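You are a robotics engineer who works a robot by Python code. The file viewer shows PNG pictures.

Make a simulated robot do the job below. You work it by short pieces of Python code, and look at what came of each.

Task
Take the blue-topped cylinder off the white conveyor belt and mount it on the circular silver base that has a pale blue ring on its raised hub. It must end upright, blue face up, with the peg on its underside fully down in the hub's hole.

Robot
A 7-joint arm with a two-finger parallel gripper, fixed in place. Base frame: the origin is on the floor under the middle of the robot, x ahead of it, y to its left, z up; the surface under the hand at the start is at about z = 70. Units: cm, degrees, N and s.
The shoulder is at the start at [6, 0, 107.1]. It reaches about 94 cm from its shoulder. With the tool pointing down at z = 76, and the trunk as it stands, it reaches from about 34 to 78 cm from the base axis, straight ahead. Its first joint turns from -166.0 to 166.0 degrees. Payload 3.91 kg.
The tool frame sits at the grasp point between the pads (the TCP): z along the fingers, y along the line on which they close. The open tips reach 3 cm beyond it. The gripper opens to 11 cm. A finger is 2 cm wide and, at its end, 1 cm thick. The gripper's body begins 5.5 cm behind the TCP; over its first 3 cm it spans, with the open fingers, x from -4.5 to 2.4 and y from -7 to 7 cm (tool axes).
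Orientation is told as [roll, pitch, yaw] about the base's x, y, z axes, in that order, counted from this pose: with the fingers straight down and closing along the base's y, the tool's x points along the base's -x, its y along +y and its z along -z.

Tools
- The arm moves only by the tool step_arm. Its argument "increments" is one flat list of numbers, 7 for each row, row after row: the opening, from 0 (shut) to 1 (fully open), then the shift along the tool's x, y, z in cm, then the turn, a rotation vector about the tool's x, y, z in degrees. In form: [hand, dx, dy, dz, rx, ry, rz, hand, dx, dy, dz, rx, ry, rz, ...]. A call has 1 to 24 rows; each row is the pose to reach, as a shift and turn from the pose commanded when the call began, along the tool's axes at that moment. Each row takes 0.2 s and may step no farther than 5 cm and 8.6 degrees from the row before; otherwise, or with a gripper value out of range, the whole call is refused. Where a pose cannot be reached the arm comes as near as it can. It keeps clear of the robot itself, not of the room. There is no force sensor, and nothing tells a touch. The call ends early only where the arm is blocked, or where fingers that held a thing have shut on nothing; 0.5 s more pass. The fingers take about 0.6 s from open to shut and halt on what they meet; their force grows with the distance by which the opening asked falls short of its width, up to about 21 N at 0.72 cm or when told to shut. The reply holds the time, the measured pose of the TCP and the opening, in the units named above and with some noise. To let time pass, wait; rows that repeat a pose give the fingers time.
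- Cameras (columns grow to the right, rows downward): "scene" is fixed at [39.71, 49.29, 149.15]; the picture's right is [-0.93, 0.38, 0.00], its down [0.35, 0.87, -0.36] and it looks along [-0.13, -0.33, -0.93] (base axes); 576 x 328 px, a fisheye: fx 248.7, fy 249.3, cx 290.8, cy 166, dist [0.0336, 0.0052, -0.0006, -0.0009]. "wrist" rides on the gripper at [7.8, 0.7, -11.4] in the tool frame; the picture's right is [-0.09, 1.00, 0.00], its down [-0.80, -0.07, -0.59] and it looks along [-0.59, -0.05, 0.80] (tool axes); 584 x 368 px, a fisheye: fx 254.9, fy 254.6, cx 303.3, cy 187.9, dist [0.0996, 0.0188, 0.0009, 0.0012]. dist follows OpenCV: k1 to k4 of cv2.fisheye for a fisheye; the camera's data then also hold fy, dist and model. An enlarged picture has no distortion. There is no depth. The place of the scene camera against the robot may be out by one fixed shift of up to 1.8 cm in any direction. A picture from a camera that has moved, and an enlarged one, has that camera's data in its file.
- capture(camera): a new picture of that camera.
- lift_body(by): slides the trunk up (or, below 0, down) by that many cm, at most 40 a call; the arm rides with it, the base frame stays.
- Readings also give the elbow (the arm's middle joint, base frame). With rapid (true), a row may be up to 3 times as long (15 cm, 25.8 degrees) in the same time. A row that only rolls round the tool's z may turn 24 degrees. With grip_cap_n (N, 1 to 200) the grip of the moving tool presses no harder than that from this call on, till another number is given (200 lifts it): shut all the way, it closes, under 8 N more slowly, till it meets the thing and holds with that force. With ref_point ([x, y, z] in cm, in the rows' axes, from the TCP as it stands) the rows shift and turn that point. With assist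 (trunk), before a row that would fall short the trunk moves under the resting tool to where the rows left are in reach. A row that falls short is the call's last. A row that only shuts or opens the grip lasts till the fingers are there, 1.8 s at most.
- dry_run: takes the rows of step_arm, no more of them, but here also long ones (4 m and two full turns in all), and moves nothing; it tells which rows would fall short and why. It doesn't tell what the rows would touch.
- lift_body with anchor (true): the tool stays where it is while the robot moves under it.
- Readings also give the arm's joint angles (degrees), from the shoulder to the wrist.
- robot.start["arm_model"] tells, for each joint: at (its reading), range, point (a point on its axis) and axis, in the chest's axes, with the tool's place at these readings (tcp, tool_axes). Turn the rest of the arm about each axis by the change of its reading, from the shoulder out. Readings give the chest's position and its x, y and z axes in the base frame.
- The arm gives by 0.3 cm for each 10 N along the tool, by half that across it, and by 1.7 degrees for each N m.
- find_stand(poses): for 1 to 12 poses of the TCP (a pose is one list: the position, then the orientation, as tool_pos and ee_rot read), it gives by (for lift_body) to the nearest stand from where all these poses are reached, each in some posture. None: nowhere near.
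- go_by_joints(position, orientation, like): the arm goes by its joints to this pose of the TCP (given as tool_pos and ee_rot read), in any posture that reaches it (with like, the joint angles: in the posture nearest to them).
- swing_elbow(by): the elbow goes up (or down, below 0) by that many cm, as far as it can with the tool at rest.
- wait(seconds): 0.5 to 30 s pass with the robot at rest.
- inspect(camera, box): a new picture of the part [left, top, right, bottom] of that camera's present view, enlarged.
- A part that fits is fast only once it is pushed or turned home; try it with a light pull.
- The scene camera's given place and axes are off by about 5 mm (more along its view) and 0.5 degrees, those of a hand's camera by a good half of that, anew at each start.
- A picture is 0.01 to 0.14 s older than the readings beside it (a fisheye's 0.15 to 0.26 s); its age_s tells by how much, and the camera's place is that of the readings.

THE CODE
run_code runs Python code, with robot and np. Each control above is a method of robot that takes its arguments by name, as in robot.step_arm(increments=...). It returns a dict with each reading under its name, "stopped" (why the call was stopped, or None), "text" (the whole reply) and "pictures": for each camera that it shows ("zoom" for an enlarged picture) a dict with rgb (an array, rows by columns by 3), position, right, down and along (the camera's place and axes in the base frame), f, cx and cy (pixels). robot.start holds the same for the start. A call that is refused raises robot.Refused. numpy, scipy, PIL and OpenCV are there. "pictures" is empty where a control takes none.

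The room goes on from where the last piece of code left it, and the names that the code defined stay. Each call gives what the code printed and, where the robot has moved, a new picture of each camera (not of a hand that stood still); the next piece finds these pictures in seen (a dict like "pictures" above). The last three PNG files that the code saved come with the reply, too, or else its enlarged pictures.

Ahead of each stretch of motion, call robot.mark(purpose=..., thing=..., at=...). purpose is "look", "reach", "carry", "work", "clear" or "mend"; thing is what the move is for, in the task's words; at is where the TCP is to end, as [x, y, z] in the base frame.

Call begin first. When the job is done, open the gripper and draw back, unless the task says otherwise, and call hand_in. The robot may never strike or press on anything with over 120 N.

Request:
begin()

```text
The code runs in /workdir/runs/start0.
time_s: 0.0
tool_pos: [-7.38, 46.81, 124.89]
ee_rot: [0.0, 0.1, -0.1]
width: 11.01
joint angles: [-83.0, 16.8, 30.8, 77.0, -8.5, 88.5, 113.0]
elbow: [5.86, 14.26, 142.62]
trunk travel left (down, up): [-51.6, 9.4]
chest position: [-0.04, 0.01, 107.21]
chest axes: [[1.0, -0.0004, 0.0], [0.0004, 1.0, -0.0002], [0.0, 0.0002, 1.0]]
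at 0 s; pictures: scene, wrist
```

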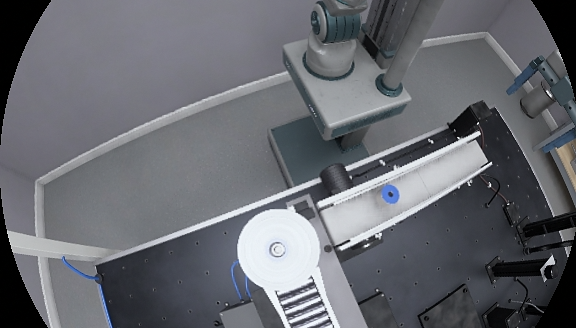

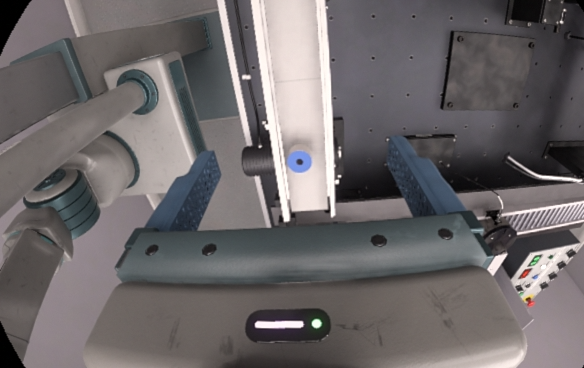

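```python
s=robot.start
for k,v in s.items():
    if k not in('pictures',): print(k,v)
for c,p in s['pictures'].items():
    print(c,{k:v for k,v in p.items() if k!='rgb'})
from PIL import Image
z1=robot.inspect(camera='scene',box=[230,195,330,295])
z2=robot.inspect(camera='scene',box=[355,165,425,225])
z3=robot.inspect(camera='wrist',box=[260,125,340,195])
for z in (z1,z2,z3):
    print(z['text'],{k:v for k,v in z['pictures']['zoom'].items() if k!='rgb'},z['pictures']['zoom']['rgb'].shape)
```

```text
stopped None
text time_s: 0.0
tool_pos: [-7.38, 46.81, 124.89]
ee_rot: [0.0, 0.1, -0.1]
width: 11.01
joint angles: [-83.0, 16.8, 30.8, 77.0, -8.5, 88.5, 113.0]
elbow: [5.86, 14.26, 142.62]
trunk travel left (down, up): [-51.6, 9.4]
chest position: [-0.04, 0.01, 107.21]
chest axes: [[1.0, -0.0004, 0.0], [0.0004, 1.0, -0.0002], [0.0, 0.0002, 1.0]]
time_s 0.0
tool_pos [-7.38, 46.81, 124.89]
ee_rot [0.0, 0.1, -0.1]
width 11.01
joint angles [-83.0, 16.8, 30.8, 77.0, -8.5, 88.5, 113.0]
elbow [5.86, 14.26, 142.62]
trunk travel left (down, up) [-51.6, 9.4]
chest position [-0.04, 0.01, 107.21]
chest axes [[1.0, -0.0004, 0.0], [0.0004, 1.0, -0.0002], [0.0, 0.0002, 1.0]]
arm_model {'at': [-83.02, 16.77, 30.82, 76.95, -8.5, 88.53, 113.03], 'range': [[-164.0, 164.0], [-84.0, 118.0], [-147.0, 147.0], [2.0, 147.0], [-164.0, 164.0], [-115.0, 115.0], [-172.0, 172.0]], 'point': [[6.0, -0.02, -15.99], [6.0, -0.02, 0.01], [6.4, 3.24, 10.92], [5.79, 14.17, 35.46], [1.9, 24.79, 38.91], [-7.38, 46.69, 38.31], [-7.39, 46.69, 31.31]], 'axis': [[0.0, 0.0002, -1.0], [-0.9926, 0.1216, 0.0001], [0.0351, 0.2862, 0.9575], [-0.912, -0.3826, 0.1478], [-0.3902, 0.9204, -0.0251], [-0.9207, -0.3903, 0.0001], [-0.0003, 0.0005, -1.0]], 'slides': [False, False, False, False, False, False, False], 'tcp': [-7.39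, 46.7, 17.81], 'tool_axes': [[-1.0, 0.001, 0.0003], [0.001, 1.0, 0.0005], [-0.0003, 0.0005, -1.0]]}
scene {'position': array([ 39.71,  49.29, 149.15]), 'right': array([-0.9267,  0.3758,  0.    ]), 'down': array([ 0.3512,  0.8661, -0.3557]), 'along': array([-0.1337, -0.3296, -0.9346]), 'f': 248.7, 'cx': 290.8, 'cy': 166.0, 'fy': 249.3, 'dist': array([ 0.0336,  0.0052, -0.0006, -0.0009]), 'model': 'fisheye', 'age_s': 0.166}
wrist {'position': array([-15.21,  47.39, 136.38]), 'right': array([ 8.92e-02,  9.96e-01, -1.00e-04]), 'down': array([ 0.8009, -0.0717,  0.5945]), 'along': array([ 0.5921, -0.0531, -0.8042]), 'f': 254.9, 'cx': 303.3, 'cy': 187.9, 'fy': 254.6, 'dist': array([0.0996, 0.0188, 0.0009, 0.0012]), 'model': 'fisheye', 'age_s': 0.183}
5.06 times; it has an f, cx and cy of its own {'position': array([ 39.71,  49.29, 149.15]), 'right': array([-0.9267,  0.3758,  0.    ]), 'down': array([ 0.3512,  0.8661, -0.3557]), 'along': array([-0.1337, -0.3296, -0.9346]), 'f': 1259.1, 'cx': 350.0, 'cy': -147.2, 'age_s': 0.166} (576, 576, 3)
6.82 times; it has an f, cx and cy of its own {'position': array([ 39.71,  49.29, 149.15]), 'right': array([-0.9267,  0.3758,  0.    ]), 'down': array([ 0.3512,  0.8661, -0.3557]), 'along': array([-0.1337, -0.3296, -0.9346]), 'f': 1695.6, 'cx': -447.0, 'cy': 67.4, 'age_s': 0.166} (576, 576, 3)
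7.15 times; it has an f, cx and cy of its own {'position': array([-15.21,  47.39, 136.38]), 'right': array([ 8.92e-02,  9.96e-01, -1.00e-04]), 'down': array([ 0.8009, -0.0717,  0.5945]), 'along': array([ 0.5921, -0.0531, -0.8042]), 'f': 1823.2, 'cx': 316.2, 'cy': 496.0, 'age_s': 0.183} (584, 584, 3)
at 0 s; pictures: 002_zoom.png, 003_zoom.png, 004_zoom.png
```

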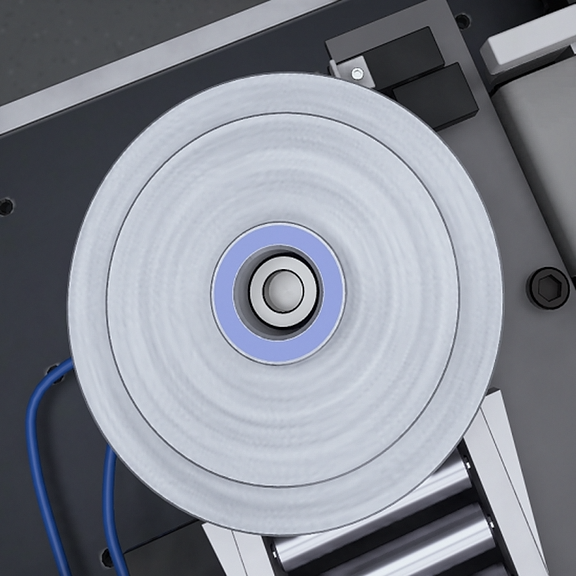

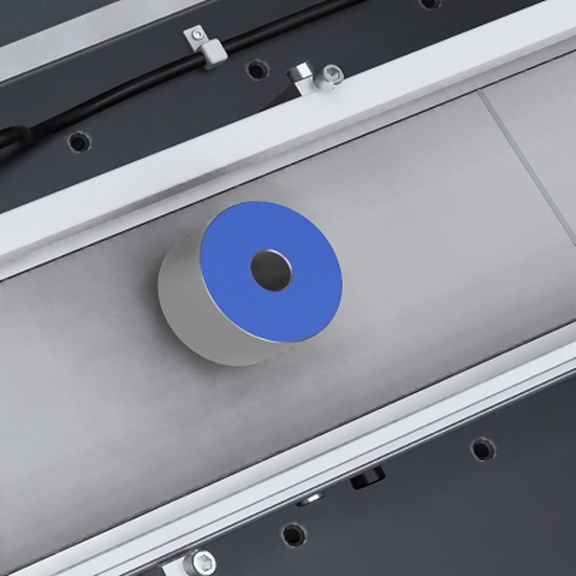

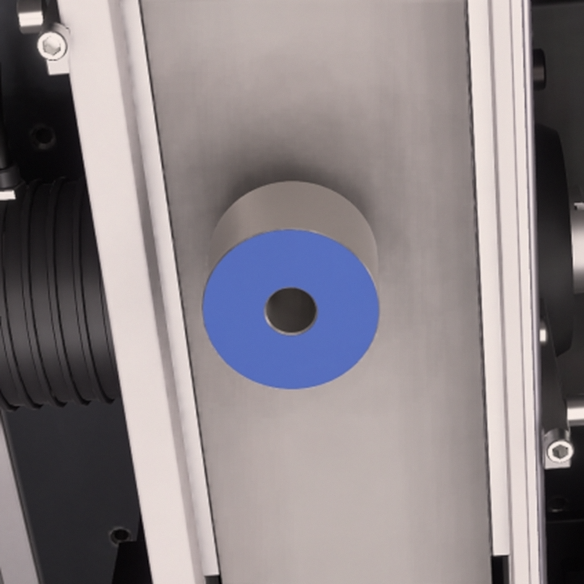

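```python
import cv2
from scipy.spatial.transform import Rotation as R
from scipy.optimize import least_squares
def ray(p,u,v):
    x=(u-p['cx'])/p['f']; y=(v-p['cy'])/p.get('fy',p['f'])
    if p.get('model')=='fisheye':
        td=np.hypot(x,y); t=td; k=p['dist']
        for _ in range(30):
            t=td/(1+k[0]*t**2+k[1]*t**4+k[2]*t**6+k[3]*t**8)*0.5+0.5*t
        d=np.array([x/td*np.sin(t),y/td*np.sin(t),np.cos(t)]) if td>1e-9 else np.array([0,0,1.])
    else: d=np.array([x,y,1.])
    w=d[0]*np.array(p['right'])+d[1]*np.array(p['down'])+d[2]*np.array(p['along'])
    return w/np.linalg.norm(w)
def proj(p,X):
    X=np.atleast_2d(X)-np.array(p['position'])
    x=X@np.array(p['right']);y=X@np.array(p['down']);z=X@np.array(p['along'])
    if p.get('model')=='fisheye':
        r=np.hypot(x,y);t=np.arctan2(r,z);k=p['dist'];td=t*(1+k[0]*t**2+k[1]*t**4+k[2]*t**6+k[3]*t**8)
        a=x/r*td;b=y/r*td
    else: a=x/z;b=y/z
    return np.c_[a*p['f']+p['cx'],b*p.get('fy',p['f'])+p['cy']]
def atz(p,u,v,z):
    d=ray(p,u,v);o=np.array(p['position']);return o+d*(z-o[2])/d[2]
def tri(obs):
    A=np.zeros((3,3));b=np.zeros(3);L=[]
    for p,u,v in obs:
        d=ray(p,u,v);M=np.eye(3)-np.outer(d,d);A+=M;b+=M@np.array(p['position']);L.append((M,np.array(p['position'])))
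    X=np.linalg.solve(A,b)
    return X,[np.linalg.norm(M@(X-o)) for M,o in L]
def bluecont(p,thr=40):
    im=p['rgb'].astype(float)
    m=((im[...,2]-(im[...,0]+im[...,1])/2)>thr).astype(np.uint8)
    cs,h=cv2.findContours(m,cv2.RETR_CCOMP,cv2.CHAIN_APPROX_NONE)
    cs=sorted(cs,key=cv2.contourArea,reverse=True)
    return [c[:,0,:].astype(float) for c in cs if len(c)>20]
Z1,Z2,Z3=[z['pictures']['zoom'] for z in (z1,z2,z3)]
for Z in (Z1,Z2,Z3):
    for c in bluecont(Z,30)[:4]: print(cv2.fitEllipse(c.astype(np.float32)))
    print()
e2=cv2.fitEllipse(bluecont(Z2)[0].astype(np.float32));e3=cv2.fitEllipse(bluecont(Z3)[0].astype(np.float32))
X,res=tri([(Z2,*e2[0]),(Z3,*e3[0])]);print(X,res)
def circ(p,c,z):
    P=np.array([atz(p,u,v,z) for u,v in c])[:,:2]
    A=np.c_[2*P,np.ones(len(P))];s=np.linalg.lstsq(A,(P**2).sum(1),rcond=None)[0]
    r=np.sqrt(s[2]+s[0]**2+s[1]**2)
    return s[:2],r,np.std(np.linalg.norm(P-s[:2],axis=1))
for Z in (Z2,Z3):
    for c in bluecont(Z)[:2]: print(circ(Z,c,X[2]))
S=robot.start['pictures']['scene'];W=robot.start['pictures']['wrist']
Image.fromarray(S['rgb']).resize((1728,984),Image.LANCZOS).save('s.png')
Image.fromarray(W['rgb']).resize((1752,1104),Image.LANCZOS).save('w.png')
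for z in (70,75,80,85,90): print(z,circ(Z1,bluecont(Z1,30)[0],z))
```

```text
((277.8148193359375, 293.0104675292969), (128.4784393310547, 136.63490295410156), 8.531041145324707)
((277.8123779296875, 292.39093017578125), (91.52018737792969, 97.30326843261719), 9.01358699798584)
((84.507080078125, 476.69403076171875), (100.79756164550781, 233.3504638671875), 169.2482147216797)
((112.4285888671875, 513.5186157226562), (20.52504539489746, 126.86482238769531), 174.42184448242188)

((271.20086669921875, 271.09259033203125), (127.18721771240234, 154.38522338867188), 133.75714111328125)
((271.2182312011719, 270.015380859375), (38.04401397705078, 46.335914611816406), 133.9969482421875)

((290.40673828125, 308.9096374511719), (158.98074340820312, 175.6136932373047), 93.46977996826172)
((290.3147277832031, 310.93841552734375), (48.51449203491211, 53.869773864746094), 94.0086898803711)

[11.14520511 44.83164919 91.51605155] [np.float64(0.543181840575015), np.float64(0.5431818405750192)]
(array([11.15110696, 45.34083481]), np.float64(2.4546911772815148), np.float64(0.046210276150160864))
(array([11.1428348 , 45.33993741]), np.float64(0.747462587890751), np.float64(0.01599219766779797))
(array([11.24321198, 44.28047408]), np.float64(2.549944459984622), np.float64(0.04328236422250358))
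(array([11.23672305, 44.27891492]), np.float64(0.7963076025438266), np.float64(0.01565188618619765))
70 (array([42.83931064, 45.61264761]), np.float64(3.822274796914262), np.float64(0.015996648925591463))
75 (array([42.64162835, 45.84495035]), np.float64(3.580817134443382), np.float64(0.014986121513993561))
80 (array([42.44394606, 46.07725309]), np.float64(3.339359471973071), np.float64(0.013975594102395768))
85 (array([42.24626377, 46.30955583]), np.float64(3.0979018095017734), np.float64(0.012965066690797718))
90 (array([42.04858148, 46.54185857]), np.float64(2.856444147030991), np.float64(0.011954539279200028))
at 0 s; pictures: s.png, w.png
```

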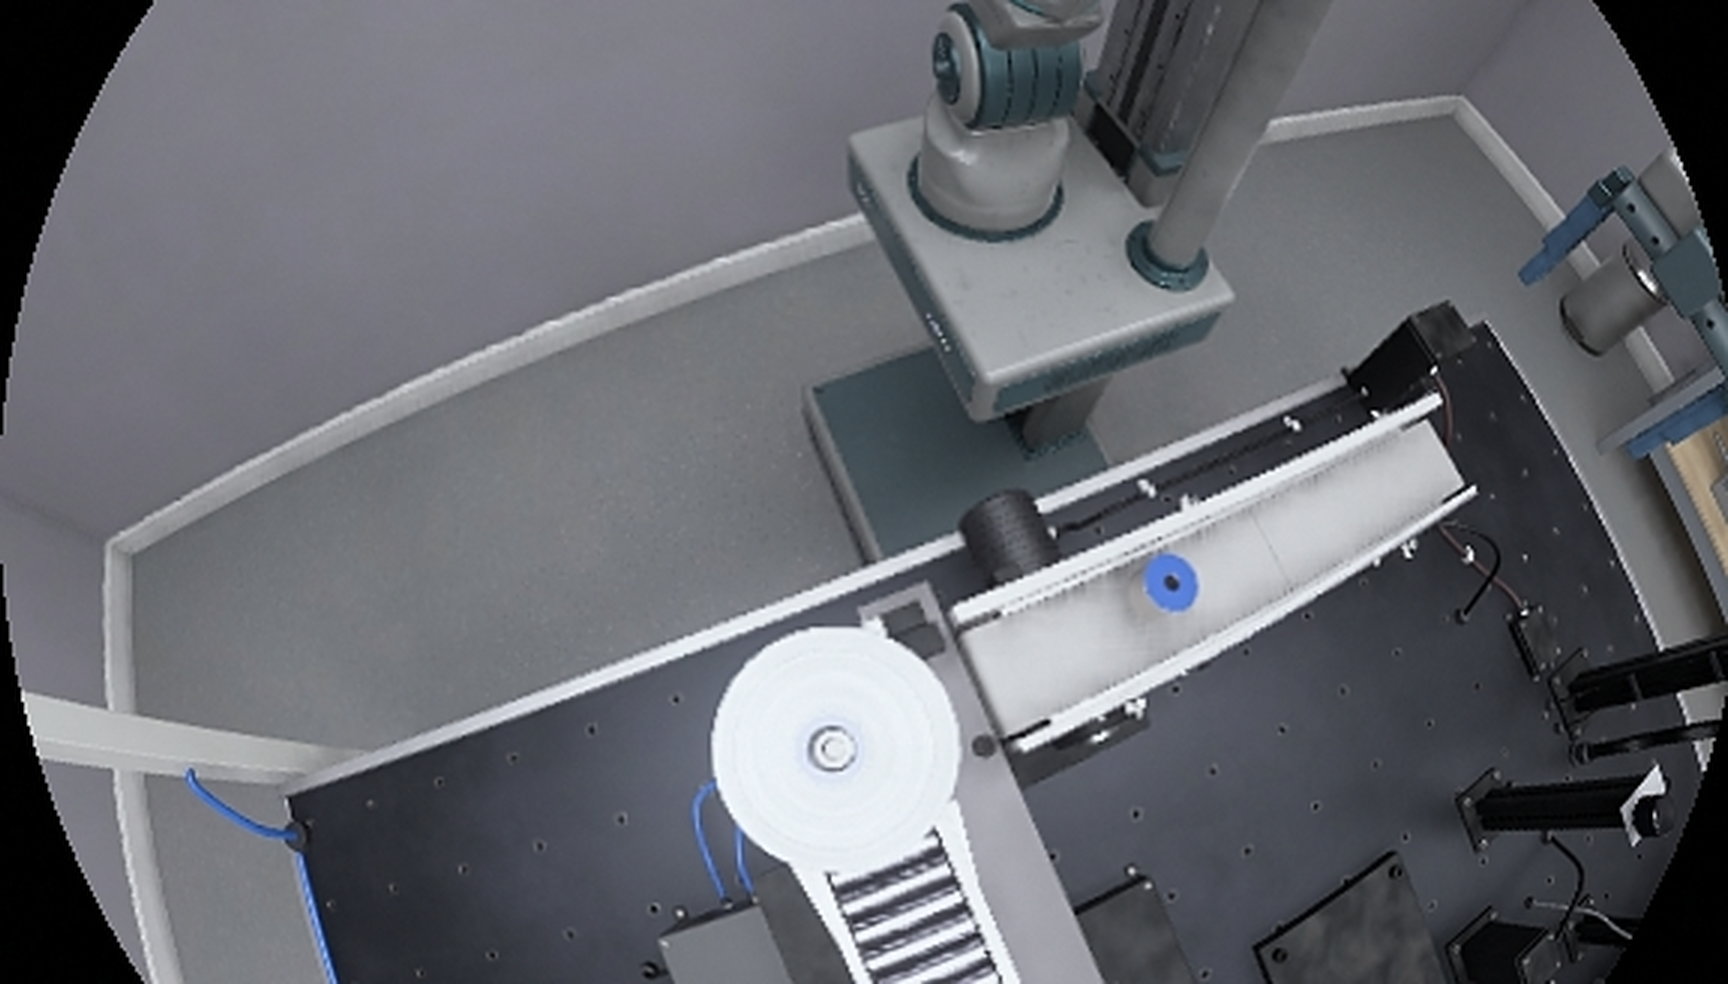

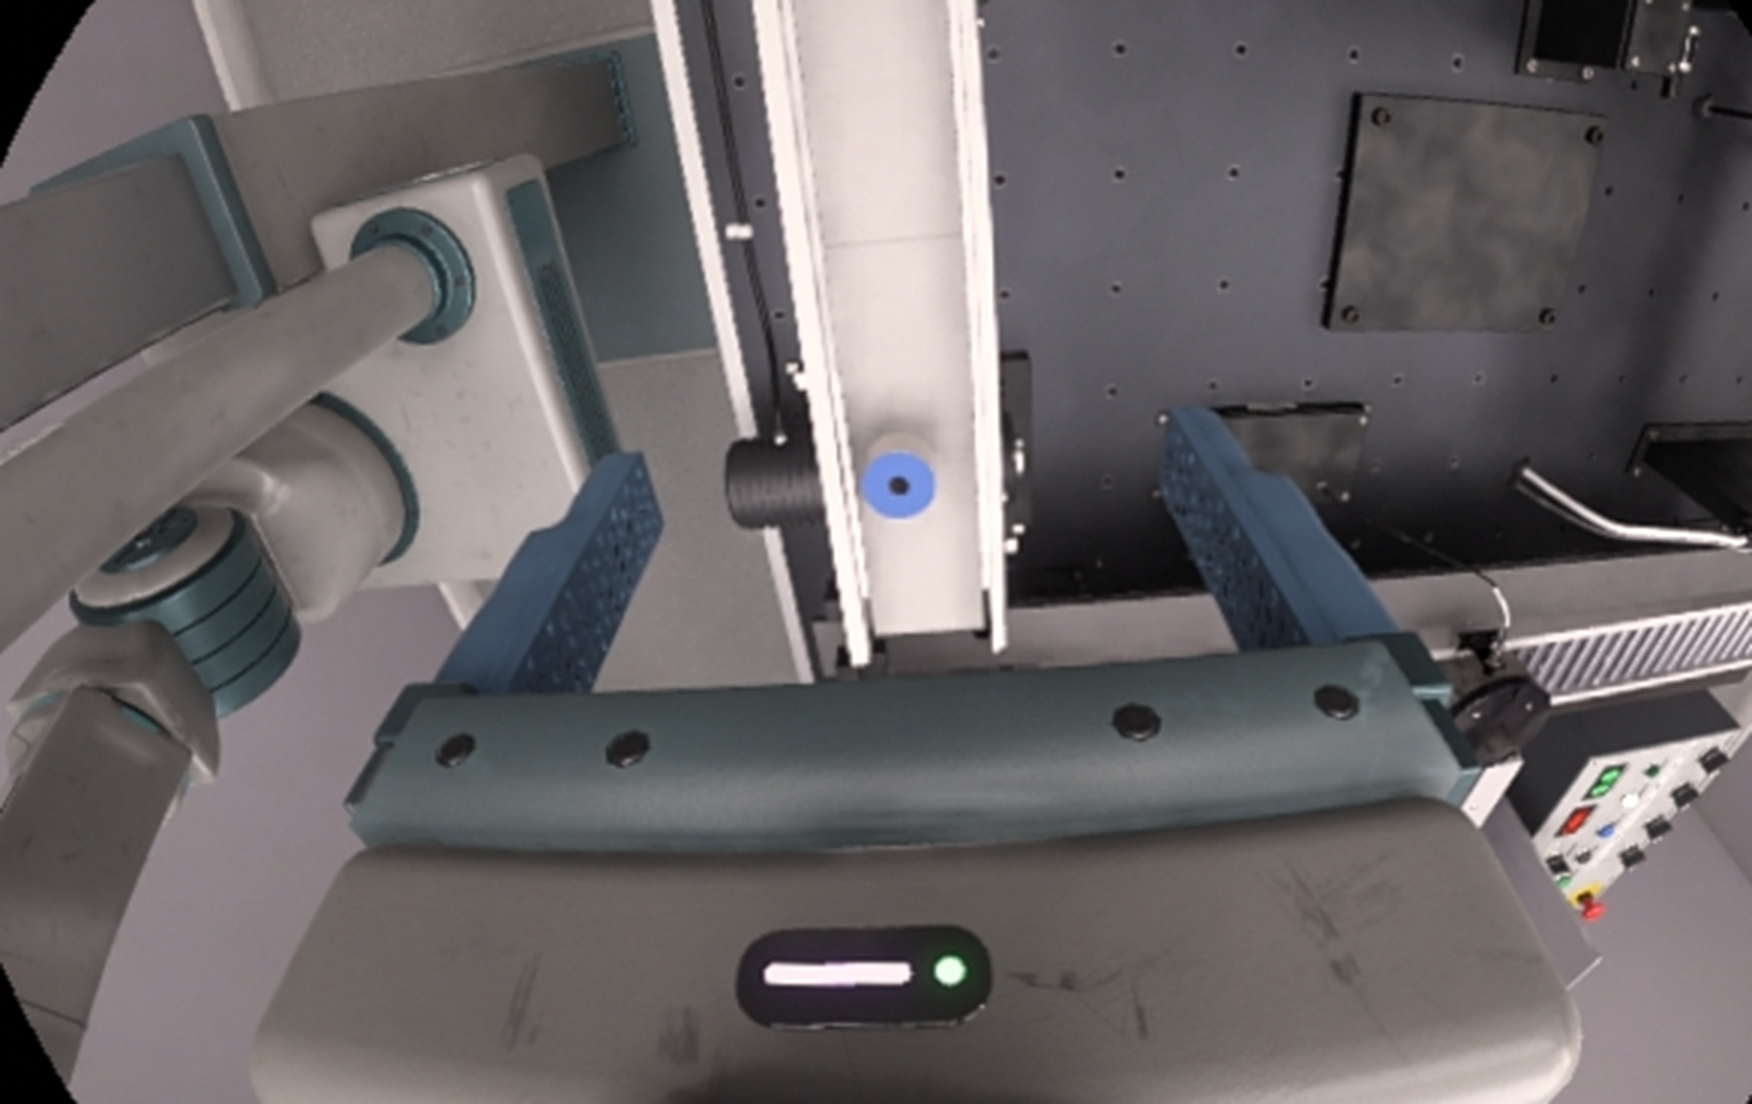

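```python
def zoom(cam,box):
    return robot.inspect(camera=cam,box=[float(b) for b in box])['pictures']['zoom']
H0=zoom('scene',[258,229,298,269])
B0=zoom('scene',[300,130,440,270])
B1=zoom('wrist',[220,60,390,230])
print(robot.capture(camera='scene')['text'])
```

```text
taken
at 0 s; pictures: 005_zoom.png, 006_zoom.png, 007_zoom.png
```

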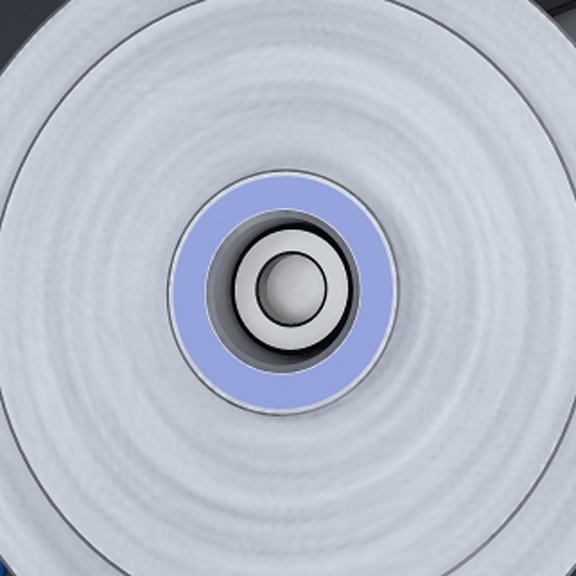

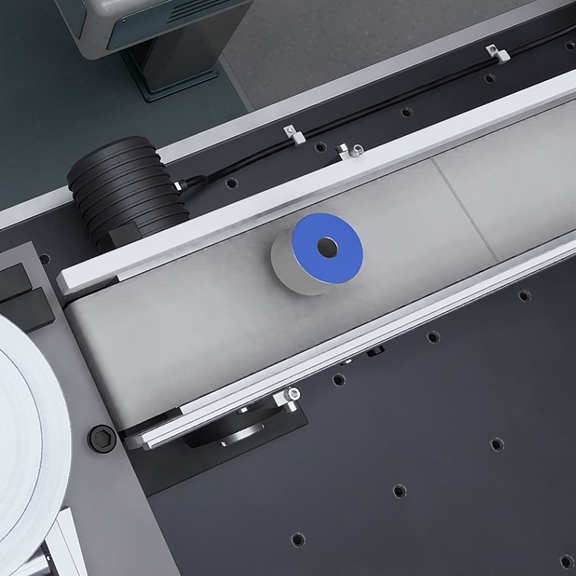

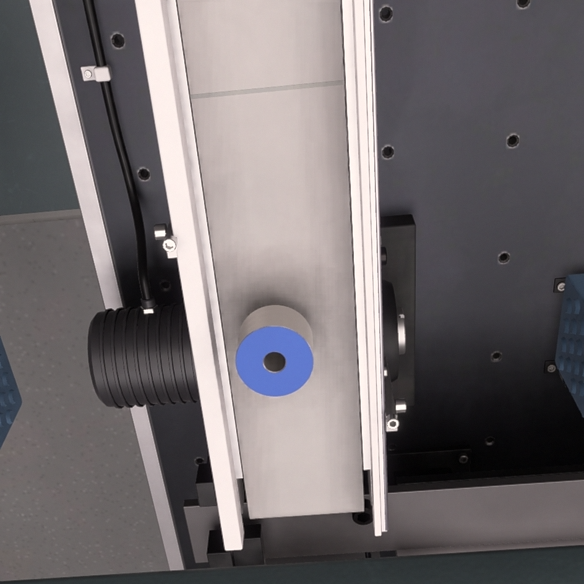

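```python
for n,a,b in [('seam1',(433,157),(192,96)),('seam2',(497,262),(343,82)),('screw1',(358,151),(169,245)),('screw2',(293,394),(393,424)),('clip',(491,50),(88,74)),('railend',(62,271),(224,550)),('railend b',(70,288),(243,549)),('railend2',(149,446),(385,535)),('cyl',(327,247),(274,361))]:
    X_,r_=tri([(B0,*a),(B1,*b)]);print(n,X_.round(2),np.round(r_,2), atz(B1,*b,X_[2]).round(2))
# body bottom edge from wrist zoom: near edge at (293,181), top near edge (291,229)
d=ray(Z3,293,181);o=Z3['position'];pt=atz(Z3,291,229,91.5);t=(pt[0]-o[0])/d[0];print(pt,o+t*d)
```

```text
seam1 [-3.84 41.15 84.99] [0.45 0.45] [-3.84 40.7  84.99]
seam2 [-3.75 50.32 84.69] [0.49 0.49] [-3.75 49.82 84.69]
screw1 [ 3.79 38.97 88.91] [0.55 0.55] [ 3.81 38.4  88.91]
screw2 [17.83 52.58 90.14] [0.56 0.56] [17.81 52.02 90.14]
clip [-7.1  36.84 92.97] [0.13 0.13] [-7.1  36.7  92.97]
railend [28.69 39.14 90.27] [0.58 0.58] [28.76 38.55 90.27]
railend b [28.69 40.55 90.32] [0.48 0.48] [28.74 40.07 90.32]
railend2 [28.26 51.86 90.32] [0.59 0.59] [28.24 51.27 90.32]
cyl [11.14 44.79 91.51] [0.52 0.52] [11.17 44.27 91.51]
[ 8.63735533 44.5516339  91.5       ] [ 8.63735533 44.57704398 88.59410764]
at 0 s; pictures: none, as the robot has not moved
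```

```python
R0=np.diag([-1.,1,-1])
def rotm(rpy): return R.from_euler('xyz',rpy,degrees=True).as_matrix()@R0
cmd={'p':np.array([-7.39,46.75,124.9]),'R':rotm([0,0,-0.05]),'h':1.0}
def rows_for(poses):
    out=[]
    for h,p,Rm in poses:
        out+= [float(h)]+list(map(float,cmd['R'].T@(np.array(p)-cmd['p'])))+list(map(float,R.from_matrix(cmd['R'].T@Rm).as_rotvec(degrees=True)))
    return out
def ease(n,a=0.25):
    t=(np.arange(n*50)+.5)/(n*50);v=np.minimum(1,np.minimum(t/a,(1-t)/a));s=np.cumsum(v)/v.sum()
    return s[49::50]
def line(p,rpy,h,n,a=0.25):
    R1=rotm(rpy) if rpy is not None else cmd['R'];rv=R.from_matrix(R1@cmd['R'].T).as_rotvec()
    return [(cmd['h']+(h-cmd['h'])*s,cmd['p']+(np.array(p)-cmd['p'])*s,R.from_rotvec(rv*s).as_matrix()@cmd['R']) for s in ease(n,a)]
log=[]
def go(poses,**kw):
    r=robot.step_arm(increments=rows_for(poses),**kw)
    cmd['h'],cmd['p'],cmd['R']=poses[-1][0],np.array(poses[-1][1],float),poses[-1][2]
    print(r['text']);print('stopped',r['stopped'],'cmd',cmd['p'].round(2))
    log.append((cmd['p'].copy(),r));return r
P=line([11.2,44.3,102],[0,0,90],0.75,15)
print(robot.dry_run(increments=rows_for(P))['text'])
Rg=rotm([0,0,90])
print(robot.dry_run(increments=rows_for([P[7],P[-1],(0.7,[11.2,44.3,92],Rg),(0,[11.2,44.3,104],Rg),(0,[42,45.5,110],Rg),(0,[42,45.5,92],Rg)]))['text'])
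F0=zoom('wrist',[150,130,250,230]);F1=zoom('wrist',[365,120,465,220])
```

```text
every row is in reach
every row is in reach
at 0 s; pictures: scene, wrist, 011_zoom.png, 012_zoom.png
```

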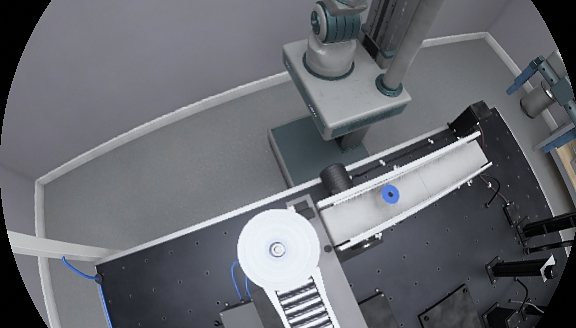

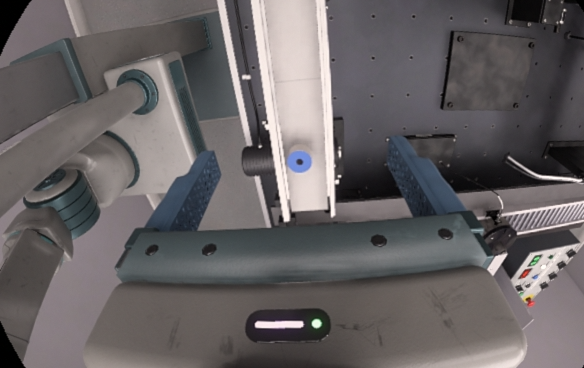

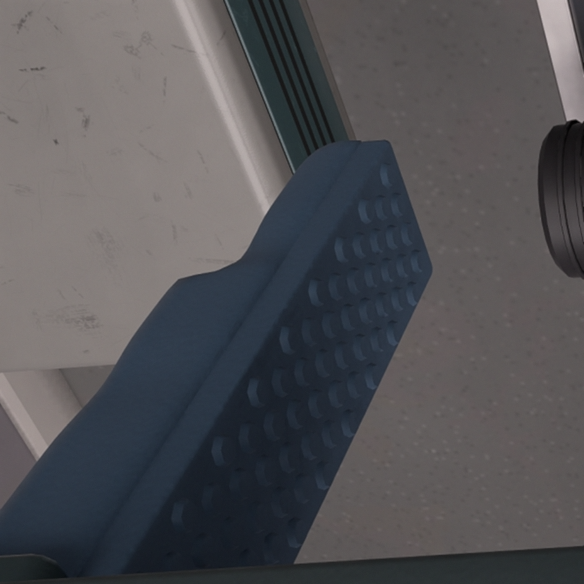

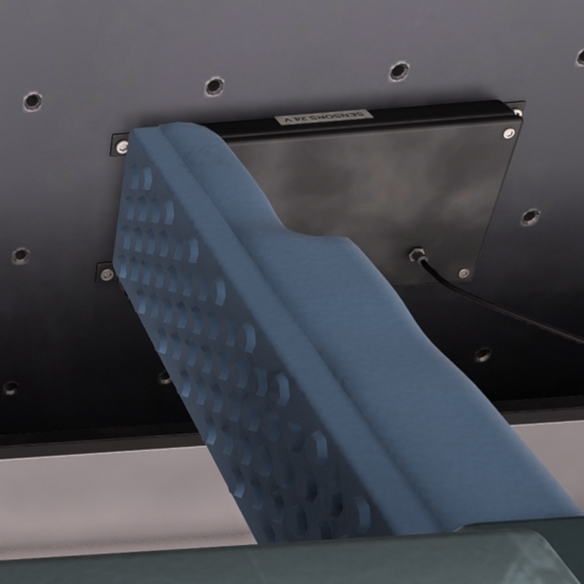

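```python
tp=np.array(robot.start['tool_pos']);Rt=rotm(robot.start['ee_rot'])
for Fp,uv in [(F0,(389,140)),(F0,(433,270)),(F1,(131,128)),(F1,(112,266))]:
    print((Rt.T@(atz(Fp,*uv,tp[2]-3)-tp)).round(2))
print(F0['position'],Z3['position'],Rt.T@(F0['position']-tp))
def zoom_at(cam,P,X,half):
    u,v=proj(P,X)[0];h,w=P['rgb'].shape[:2]
    l=min(max(u-half,0),w-2*half);t=min(max(v-half,0),h-2*half)
    return zoom(cam,[l,t,l+2*half,t+2*half])
LM={'s1':[3.81,38.4,88.9],'s2':[17.81,52.02,90.14],'re':[28.5,45,90.3],'seam':[-3.8,45,85]}
V0={k:zoom_at('wrist',W,v,40) for k,v in LM.items()}
VS={k:zoom_at('scene',S,np.array(v)+[0,1,0],40) for k,v in LM.items()}
Image.fromarray(np.vstack([np.hstack([V0[k]['rgb'][:576,:576] for k in ('s1','s2','re')]),np.hstack([VS[k]['rgb'][:576,:576] for k in ('s1','s2','re')])])).save('lm.png')
```

```text
[ 0.73 -5.95  3.  ]
[-1.23 -5.95  3.  ]
[0.75 5.43 3.  ]
[-1.25  5.41  3.  ]
[-15.21  47.39 136.38] [-15.21  47.39 136.38] [  7.85104226   0.5663332  -11.47631483]
at 0 s; pictures: lm.png
```

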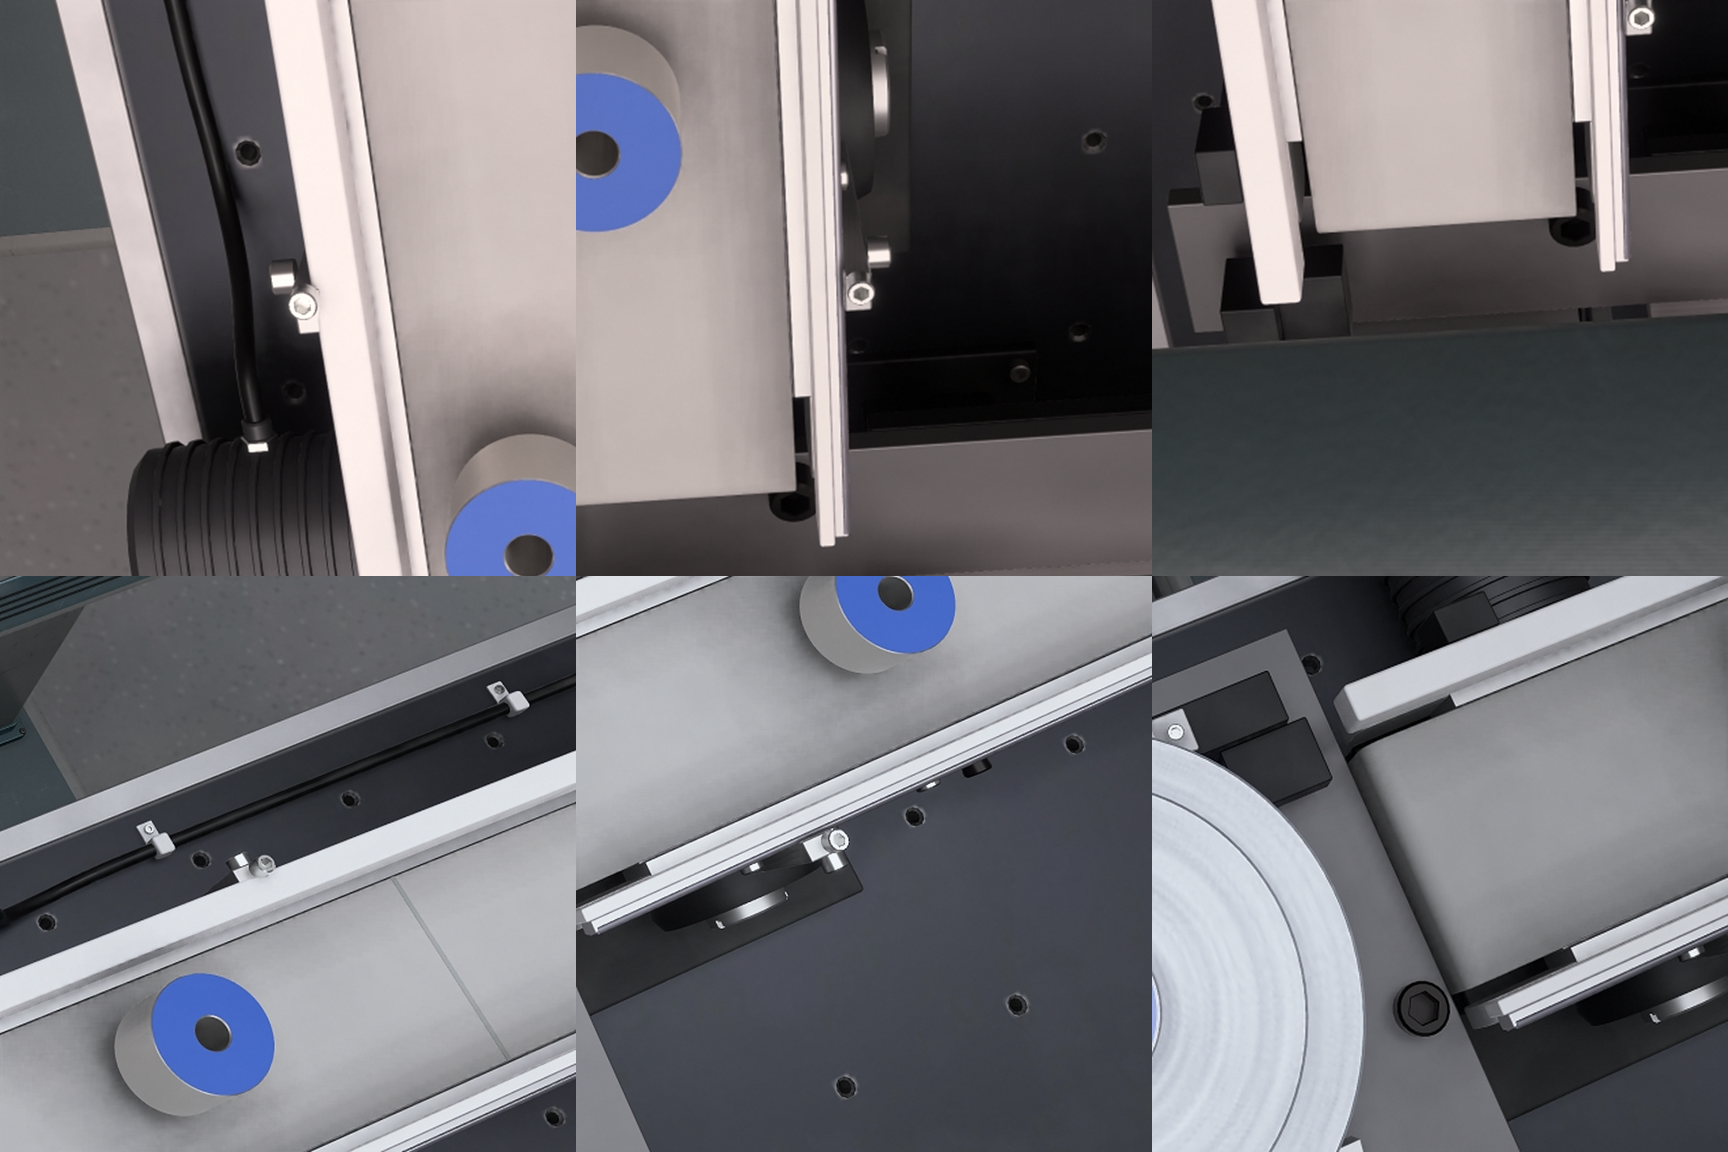

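```python
from scipy.ndimage import map_coordinates, gaussian_filter
def subedge(p,c,w=5,n=120,chan=None):
    # refine an ellipse outline to subpixel on the blueness channel
    im=p['rgb'].astype(float);B=im[...,2]-(im[...,0]+im[...,1])/2 if chan is None else chan
    (cx,cy),(a,b),ang=cv2.fitEllipse(c.astype(np.float32));ang=np.radians(ang)
    out=[]
    for t in np.linspace(0,2*np.pi,n,endpoint=False):
        q=np.array([a/2*np.cos(t),b/2*np.sin(t)]);nn=np.array([np.cos(t)/a,np.sin(t)/b]);nn/=np.linalg.norm(nn)
        M=np.array([[np.cos(ang),-np.sin(ang)],[np.sin(ang),np.cos(ang)]]);q=M@q+[cx,cy];nn=M@nn
        s=np.arange(-w,w+.01,.25);pr=map_coordinates(B,[q[1]+s*nn[1],q[0]+s*nn[0]],order=1)
        lo,hi=pr[:4].mean(),pr[-4:].mean()
        if abs(hi-lo)<15: continue
        f=np.clip((pr-lo)/(hi-lo),0,1);s0=w-np.trapezoid(f,s)
        out.append(q+s0*nn)
    return np.array(out)
def nrm(a,b): 
    n=np.array([np.tan(np.radians(a)),np.tan(np.radians(b)),1]);return n/np.linalg.norm(n)
def rays(p,c): return np.array([ray(p,u,v) for u,v in c])
def cres(o,D,C,n,r):
    t=((C-o)@n)/(D@n);return np.linalg.norm(o+D*t[:,None]-C,axis=1)-r
def fit1(p,c,r,C0):
    D=rays(p,c);o=np.array(p['position'])
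    s=least_squares(lambda x:cres(o,D,x[:3],nrm(*x[3:5]),r),list(C0)+[0,0],loss='soft_l1',f_scale=0.02)
    return s.x.round(2),np.std(s.fun).round(4)
E2=subedge(Z2,bluecont(Z2)[0]);E3=subedge(Z3,bluecont(Z3)[0])
print(fit1(Z2,E2,2.5,X));print(fit1(Z3,E3,2.5,X))
EH=subedge(H0,bluecont(H0,30)[0],w=3);print(fit1(H0,EH,2.7,[42,46,92]),circ(H0,EH,92))
```

```text
(array([ 1.137e+01,  4.537e+01,  9.196e+01, -5.380e+00,  7.000e-02]), np.float64(0.0015))
(array([11.21, 44.28, 91.55, -5.07, -0.1 ]), np.float64(0.0014))
(array([41.91, 46.71, 93.28,  1.8 ,  1.68]), np.float64(0.0015)) (array([41.96017855, 46.64252447]), np.float64(2.7609170564516985), np.float64(0.00308946273158358))
at 0 s; pictures: none, as the robot has not moved
```

```python
np.set_printoptions(suppress=True,precision=3)
def lineR(p,R1,h,n,a=0.25):
    rv=R.from_matrix(R1@cmd['R'].T).as_rotvec()
    return [(cmd['h']+(h-cmd['h'])*s,cmd['p']+(np.array(p)-cmd['p'])*s,R.from_rotvec(rv*s).as_matrix()@cmd['R']) for s in ease(n,a)]
Rg=R.from_euler('y',-5.1,degrees=True).as_matrix()@rotm([0,0,90])
nC=nrm(-5.1,0);C=np.array([11.1,44.45,91.55])
pre=C+9*nC
robot.mark(purpose='reach',thing='blue-topped cylinder',at=[float(v) for v in (C+0.4*nC).round(1)])
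r=go(lineR(pre,Rg,0.72,15))
```

```text
time_s: 3.5
tool_pos: [10.09, 44.48, 100.54]
ee_rot: [-5.0, 0.1, 89.9]
width: 8.1
joint angles: [-57.4, 22.7, 35.7, 113.2, -23.6, 50.6, 16.8]
elbow: [13.63, 15.99, 140.86]
joints allow a turn about the tool's z of: [170.0, -220.0]
trunk travel left (down, up): [-51.6, 9.4]
chest position: [-0.04, 0.0, 107.21]
chest axes: [[1.0, 0.0, 0.0], [0.0, 1.0, -0.0002], [0.0, 0.0002, 1.0]]
stopped None cmd [ 10.3   44.45 100.51]
at 4 s; pictures: scene, wrist
```

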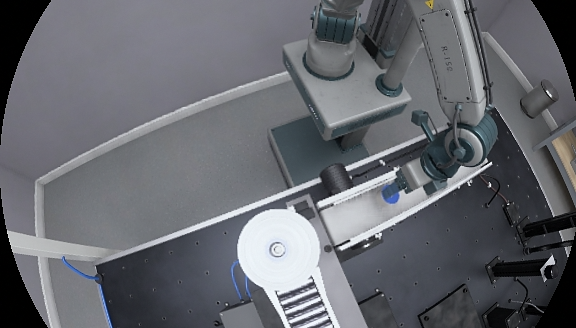

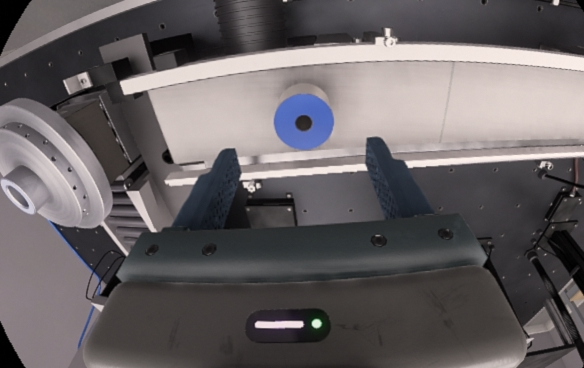

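```python
W1=seen['wrist'];print({k:v for k,v in W1.items() if k!='rgb'})
V1={k:zoom_at('wrist',W1,v,40) for k,v in LM.items() if k in('s1','s2')}
V1['re']=zoom('wrist',[95,70,225,200])
Image.fromarray(np.hstack([V1[k]['rgb'][:576,:576] for k in ('s1','s2','re')])).save('lm.png')
C1=zoom('wrist',[255,68,353,166])
H1=zoom('wrist',[0,150,80,230])
Image.fromarray(np.hstack([C1['rgb'],H1['rgb']])).save('a.png')
G1=zoom('scene',[365,145,445,225]);D1=zoom('wrist',[0,85,150,235])
Image.fromarray(np.hstack([G1['rgb'],D1['rgb'][:576]])).save('b.png')
EC1=subedge(C1,bluecont(C1)[0]);print(fit1(C1,EC1,2.5,X))
```

```text
{'position': array([  8.57,  36.46, 111.73]), 'right': array([-0.992,  0.094, -0.088]), 'down': array([0.022, 0.8  , 0.6  ]), 'along': array([ 0.127,  0.593, -0.795]), 'f': 254.9, 'cx': 303.3, 'cy': 187.9, 'fy': 254.6, 'dist': array([0.1  , 0.019, 0.001, 0.001]), 'model': 'fisheye', 'age_s': 0.183}
(array([11.06, 44.56, 91.84, -5.14, -0.19]), np.float64(0.0012))
at 4 s; pictures: lm.png, a.png, b.png
```

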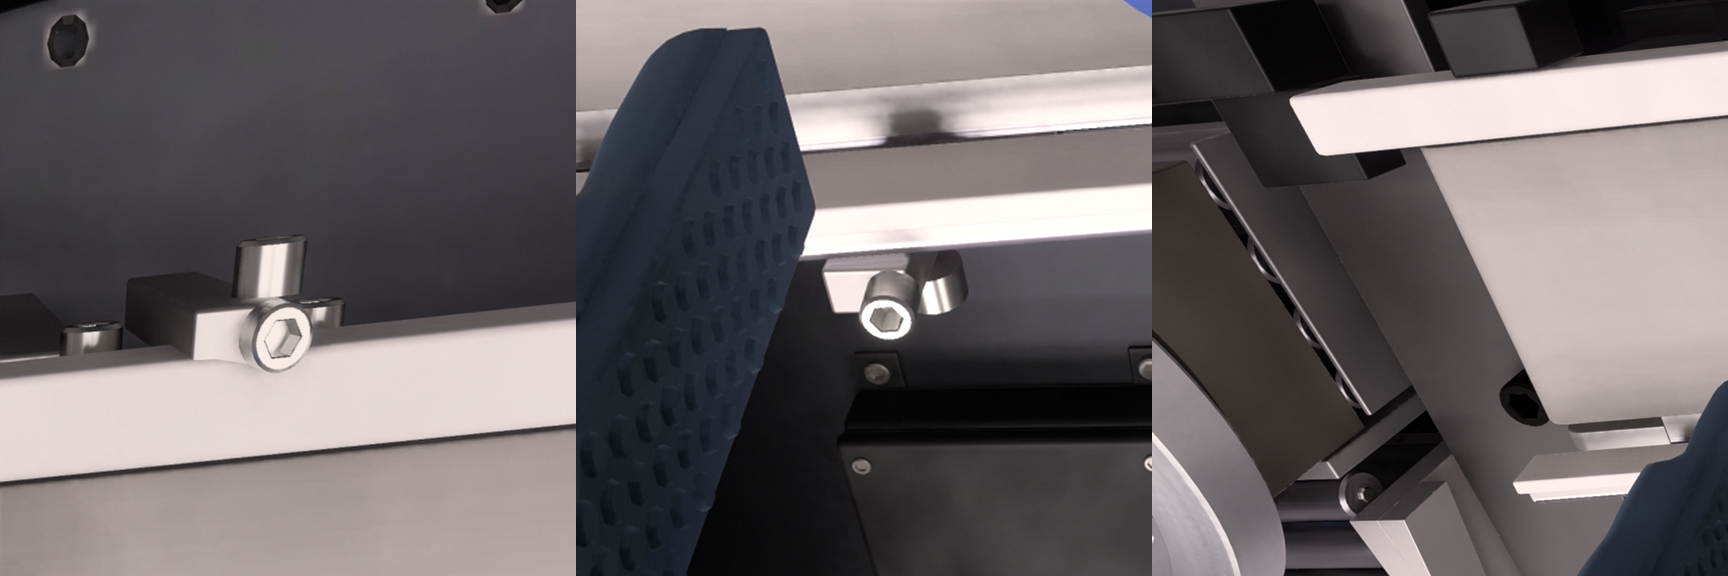

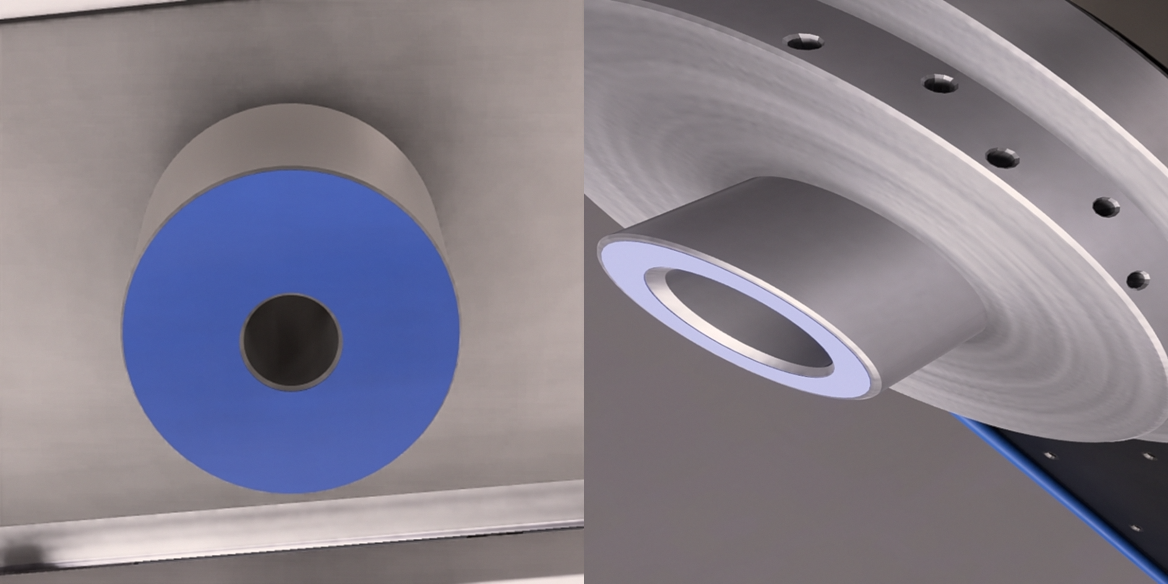

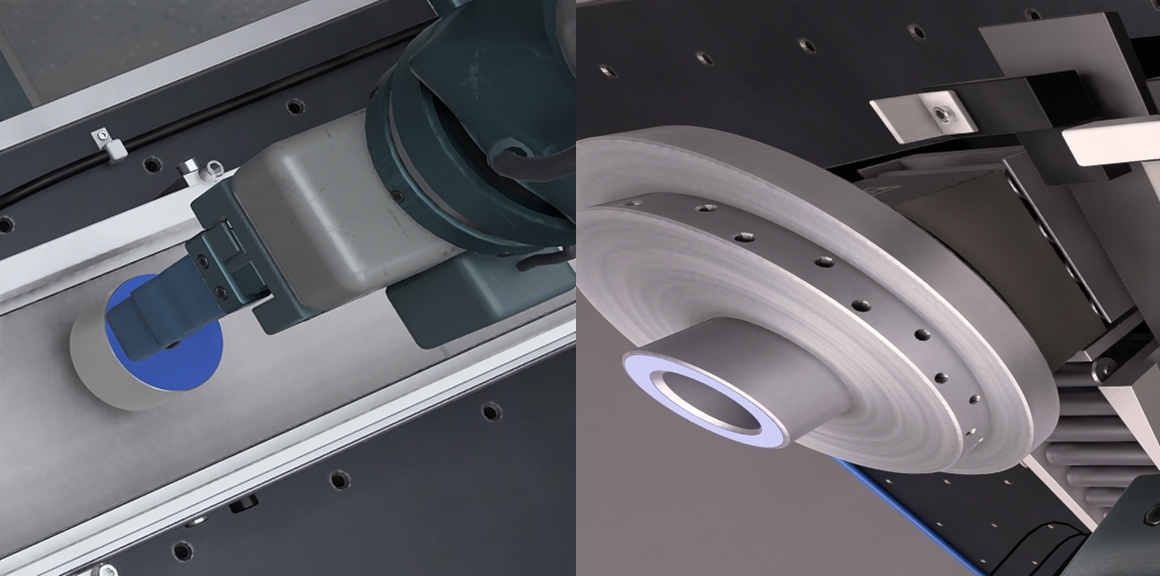

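```python
print(C1['position'],H1['position'],W1['position'])
FA=zoom('wrist',[190,130,270,210]);FB=zoom('wrist',[340,120,420,200])
Image.fromarray(np.hstack([FA['rgb'],FB['rgb']])).save('a.png')
cs=bluecont(H1,22)
for c in cs[:4]: print(cv2.fitEllipse(c.astype(np.float32)),len(c))
def camR(p): return np.c_[p['right'],p['down'],p['along']]
for Wp,rr in ((W,robot.start),(W1,log[0][1])):
    Rt_=rotm(rr['ee_rot']);print(Rt_.T@(Wp['position']-np.array(rr['tool_pos'])));print((Rt_.T@camR(Wp)).T.round(4).tolist())
am=robot.start['arm_model']
def fk(rr):
    T=np.eye(4)
    for q,q0,pt,ax in zip(rr['joint angles'],am['at'],am['point'],am['axis']):
        ax=np.array(ax)/np.linalg.norm(ax);Rm=R.from_rotvec(ax*np.radians(q-q0)).as_matrix();A=np.eye(4);A[:3,:3]=Rm;A[:3,3]=np.array(pt)-Rm@pt;T=T@A
    E=np.eye(4);E[:3,:3]=np.array(am['tool_axes']).T;E[:3,3]=am['tcp'];T=T@E
    Cx=np.array(rr['chest axes']).T
    return Cx@T[:3,3]+rr['chest position'],R.from_matrix(Cx@T[:3,:3]@R0.T).as_euler('xyz',degrees=True)
print(fk(robot.start),fk(log[0][1]))
```

```text
[  8.57  36.46 111.73] [  8.57  36.46 111.73] [  8.57  36.46 111.73]
((151.78733825683594, 318.76678466796875), (79.65245056152344, 301.069091796875), 117.62879180908203) 576
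((154.62477111816406, 321.7673645019531), (56.42647933959961, 211.49240112304688), 117.73088073730469) 404
((472.294677734375, 491.4114990234375), (15.070674896240234, 374.3704528808594), 129.4261474609375) 445
[  7.851   0.566 -11.476]
[[-0.0875, 0.9962, -0.0001], [-0.8, -0.0703, -0.5959], [-0.5936, -0.0521, 0.8032]]
[  8.042   0.526 -11.265]
[[-0.092, 0.9958, 0.0016], [-0.7989, -0.0729, -0.5971], [-0.5944, -0.0562, 0.8022]]
(array([ -7.383,  46.729, 124.955]), array([-0.031,  0.008, -0.082])) (array([ 10.207,  44.366, 100.598]), array([-5.003, -0.022, 89.665]))
at 4 s; pictures: a.png
```

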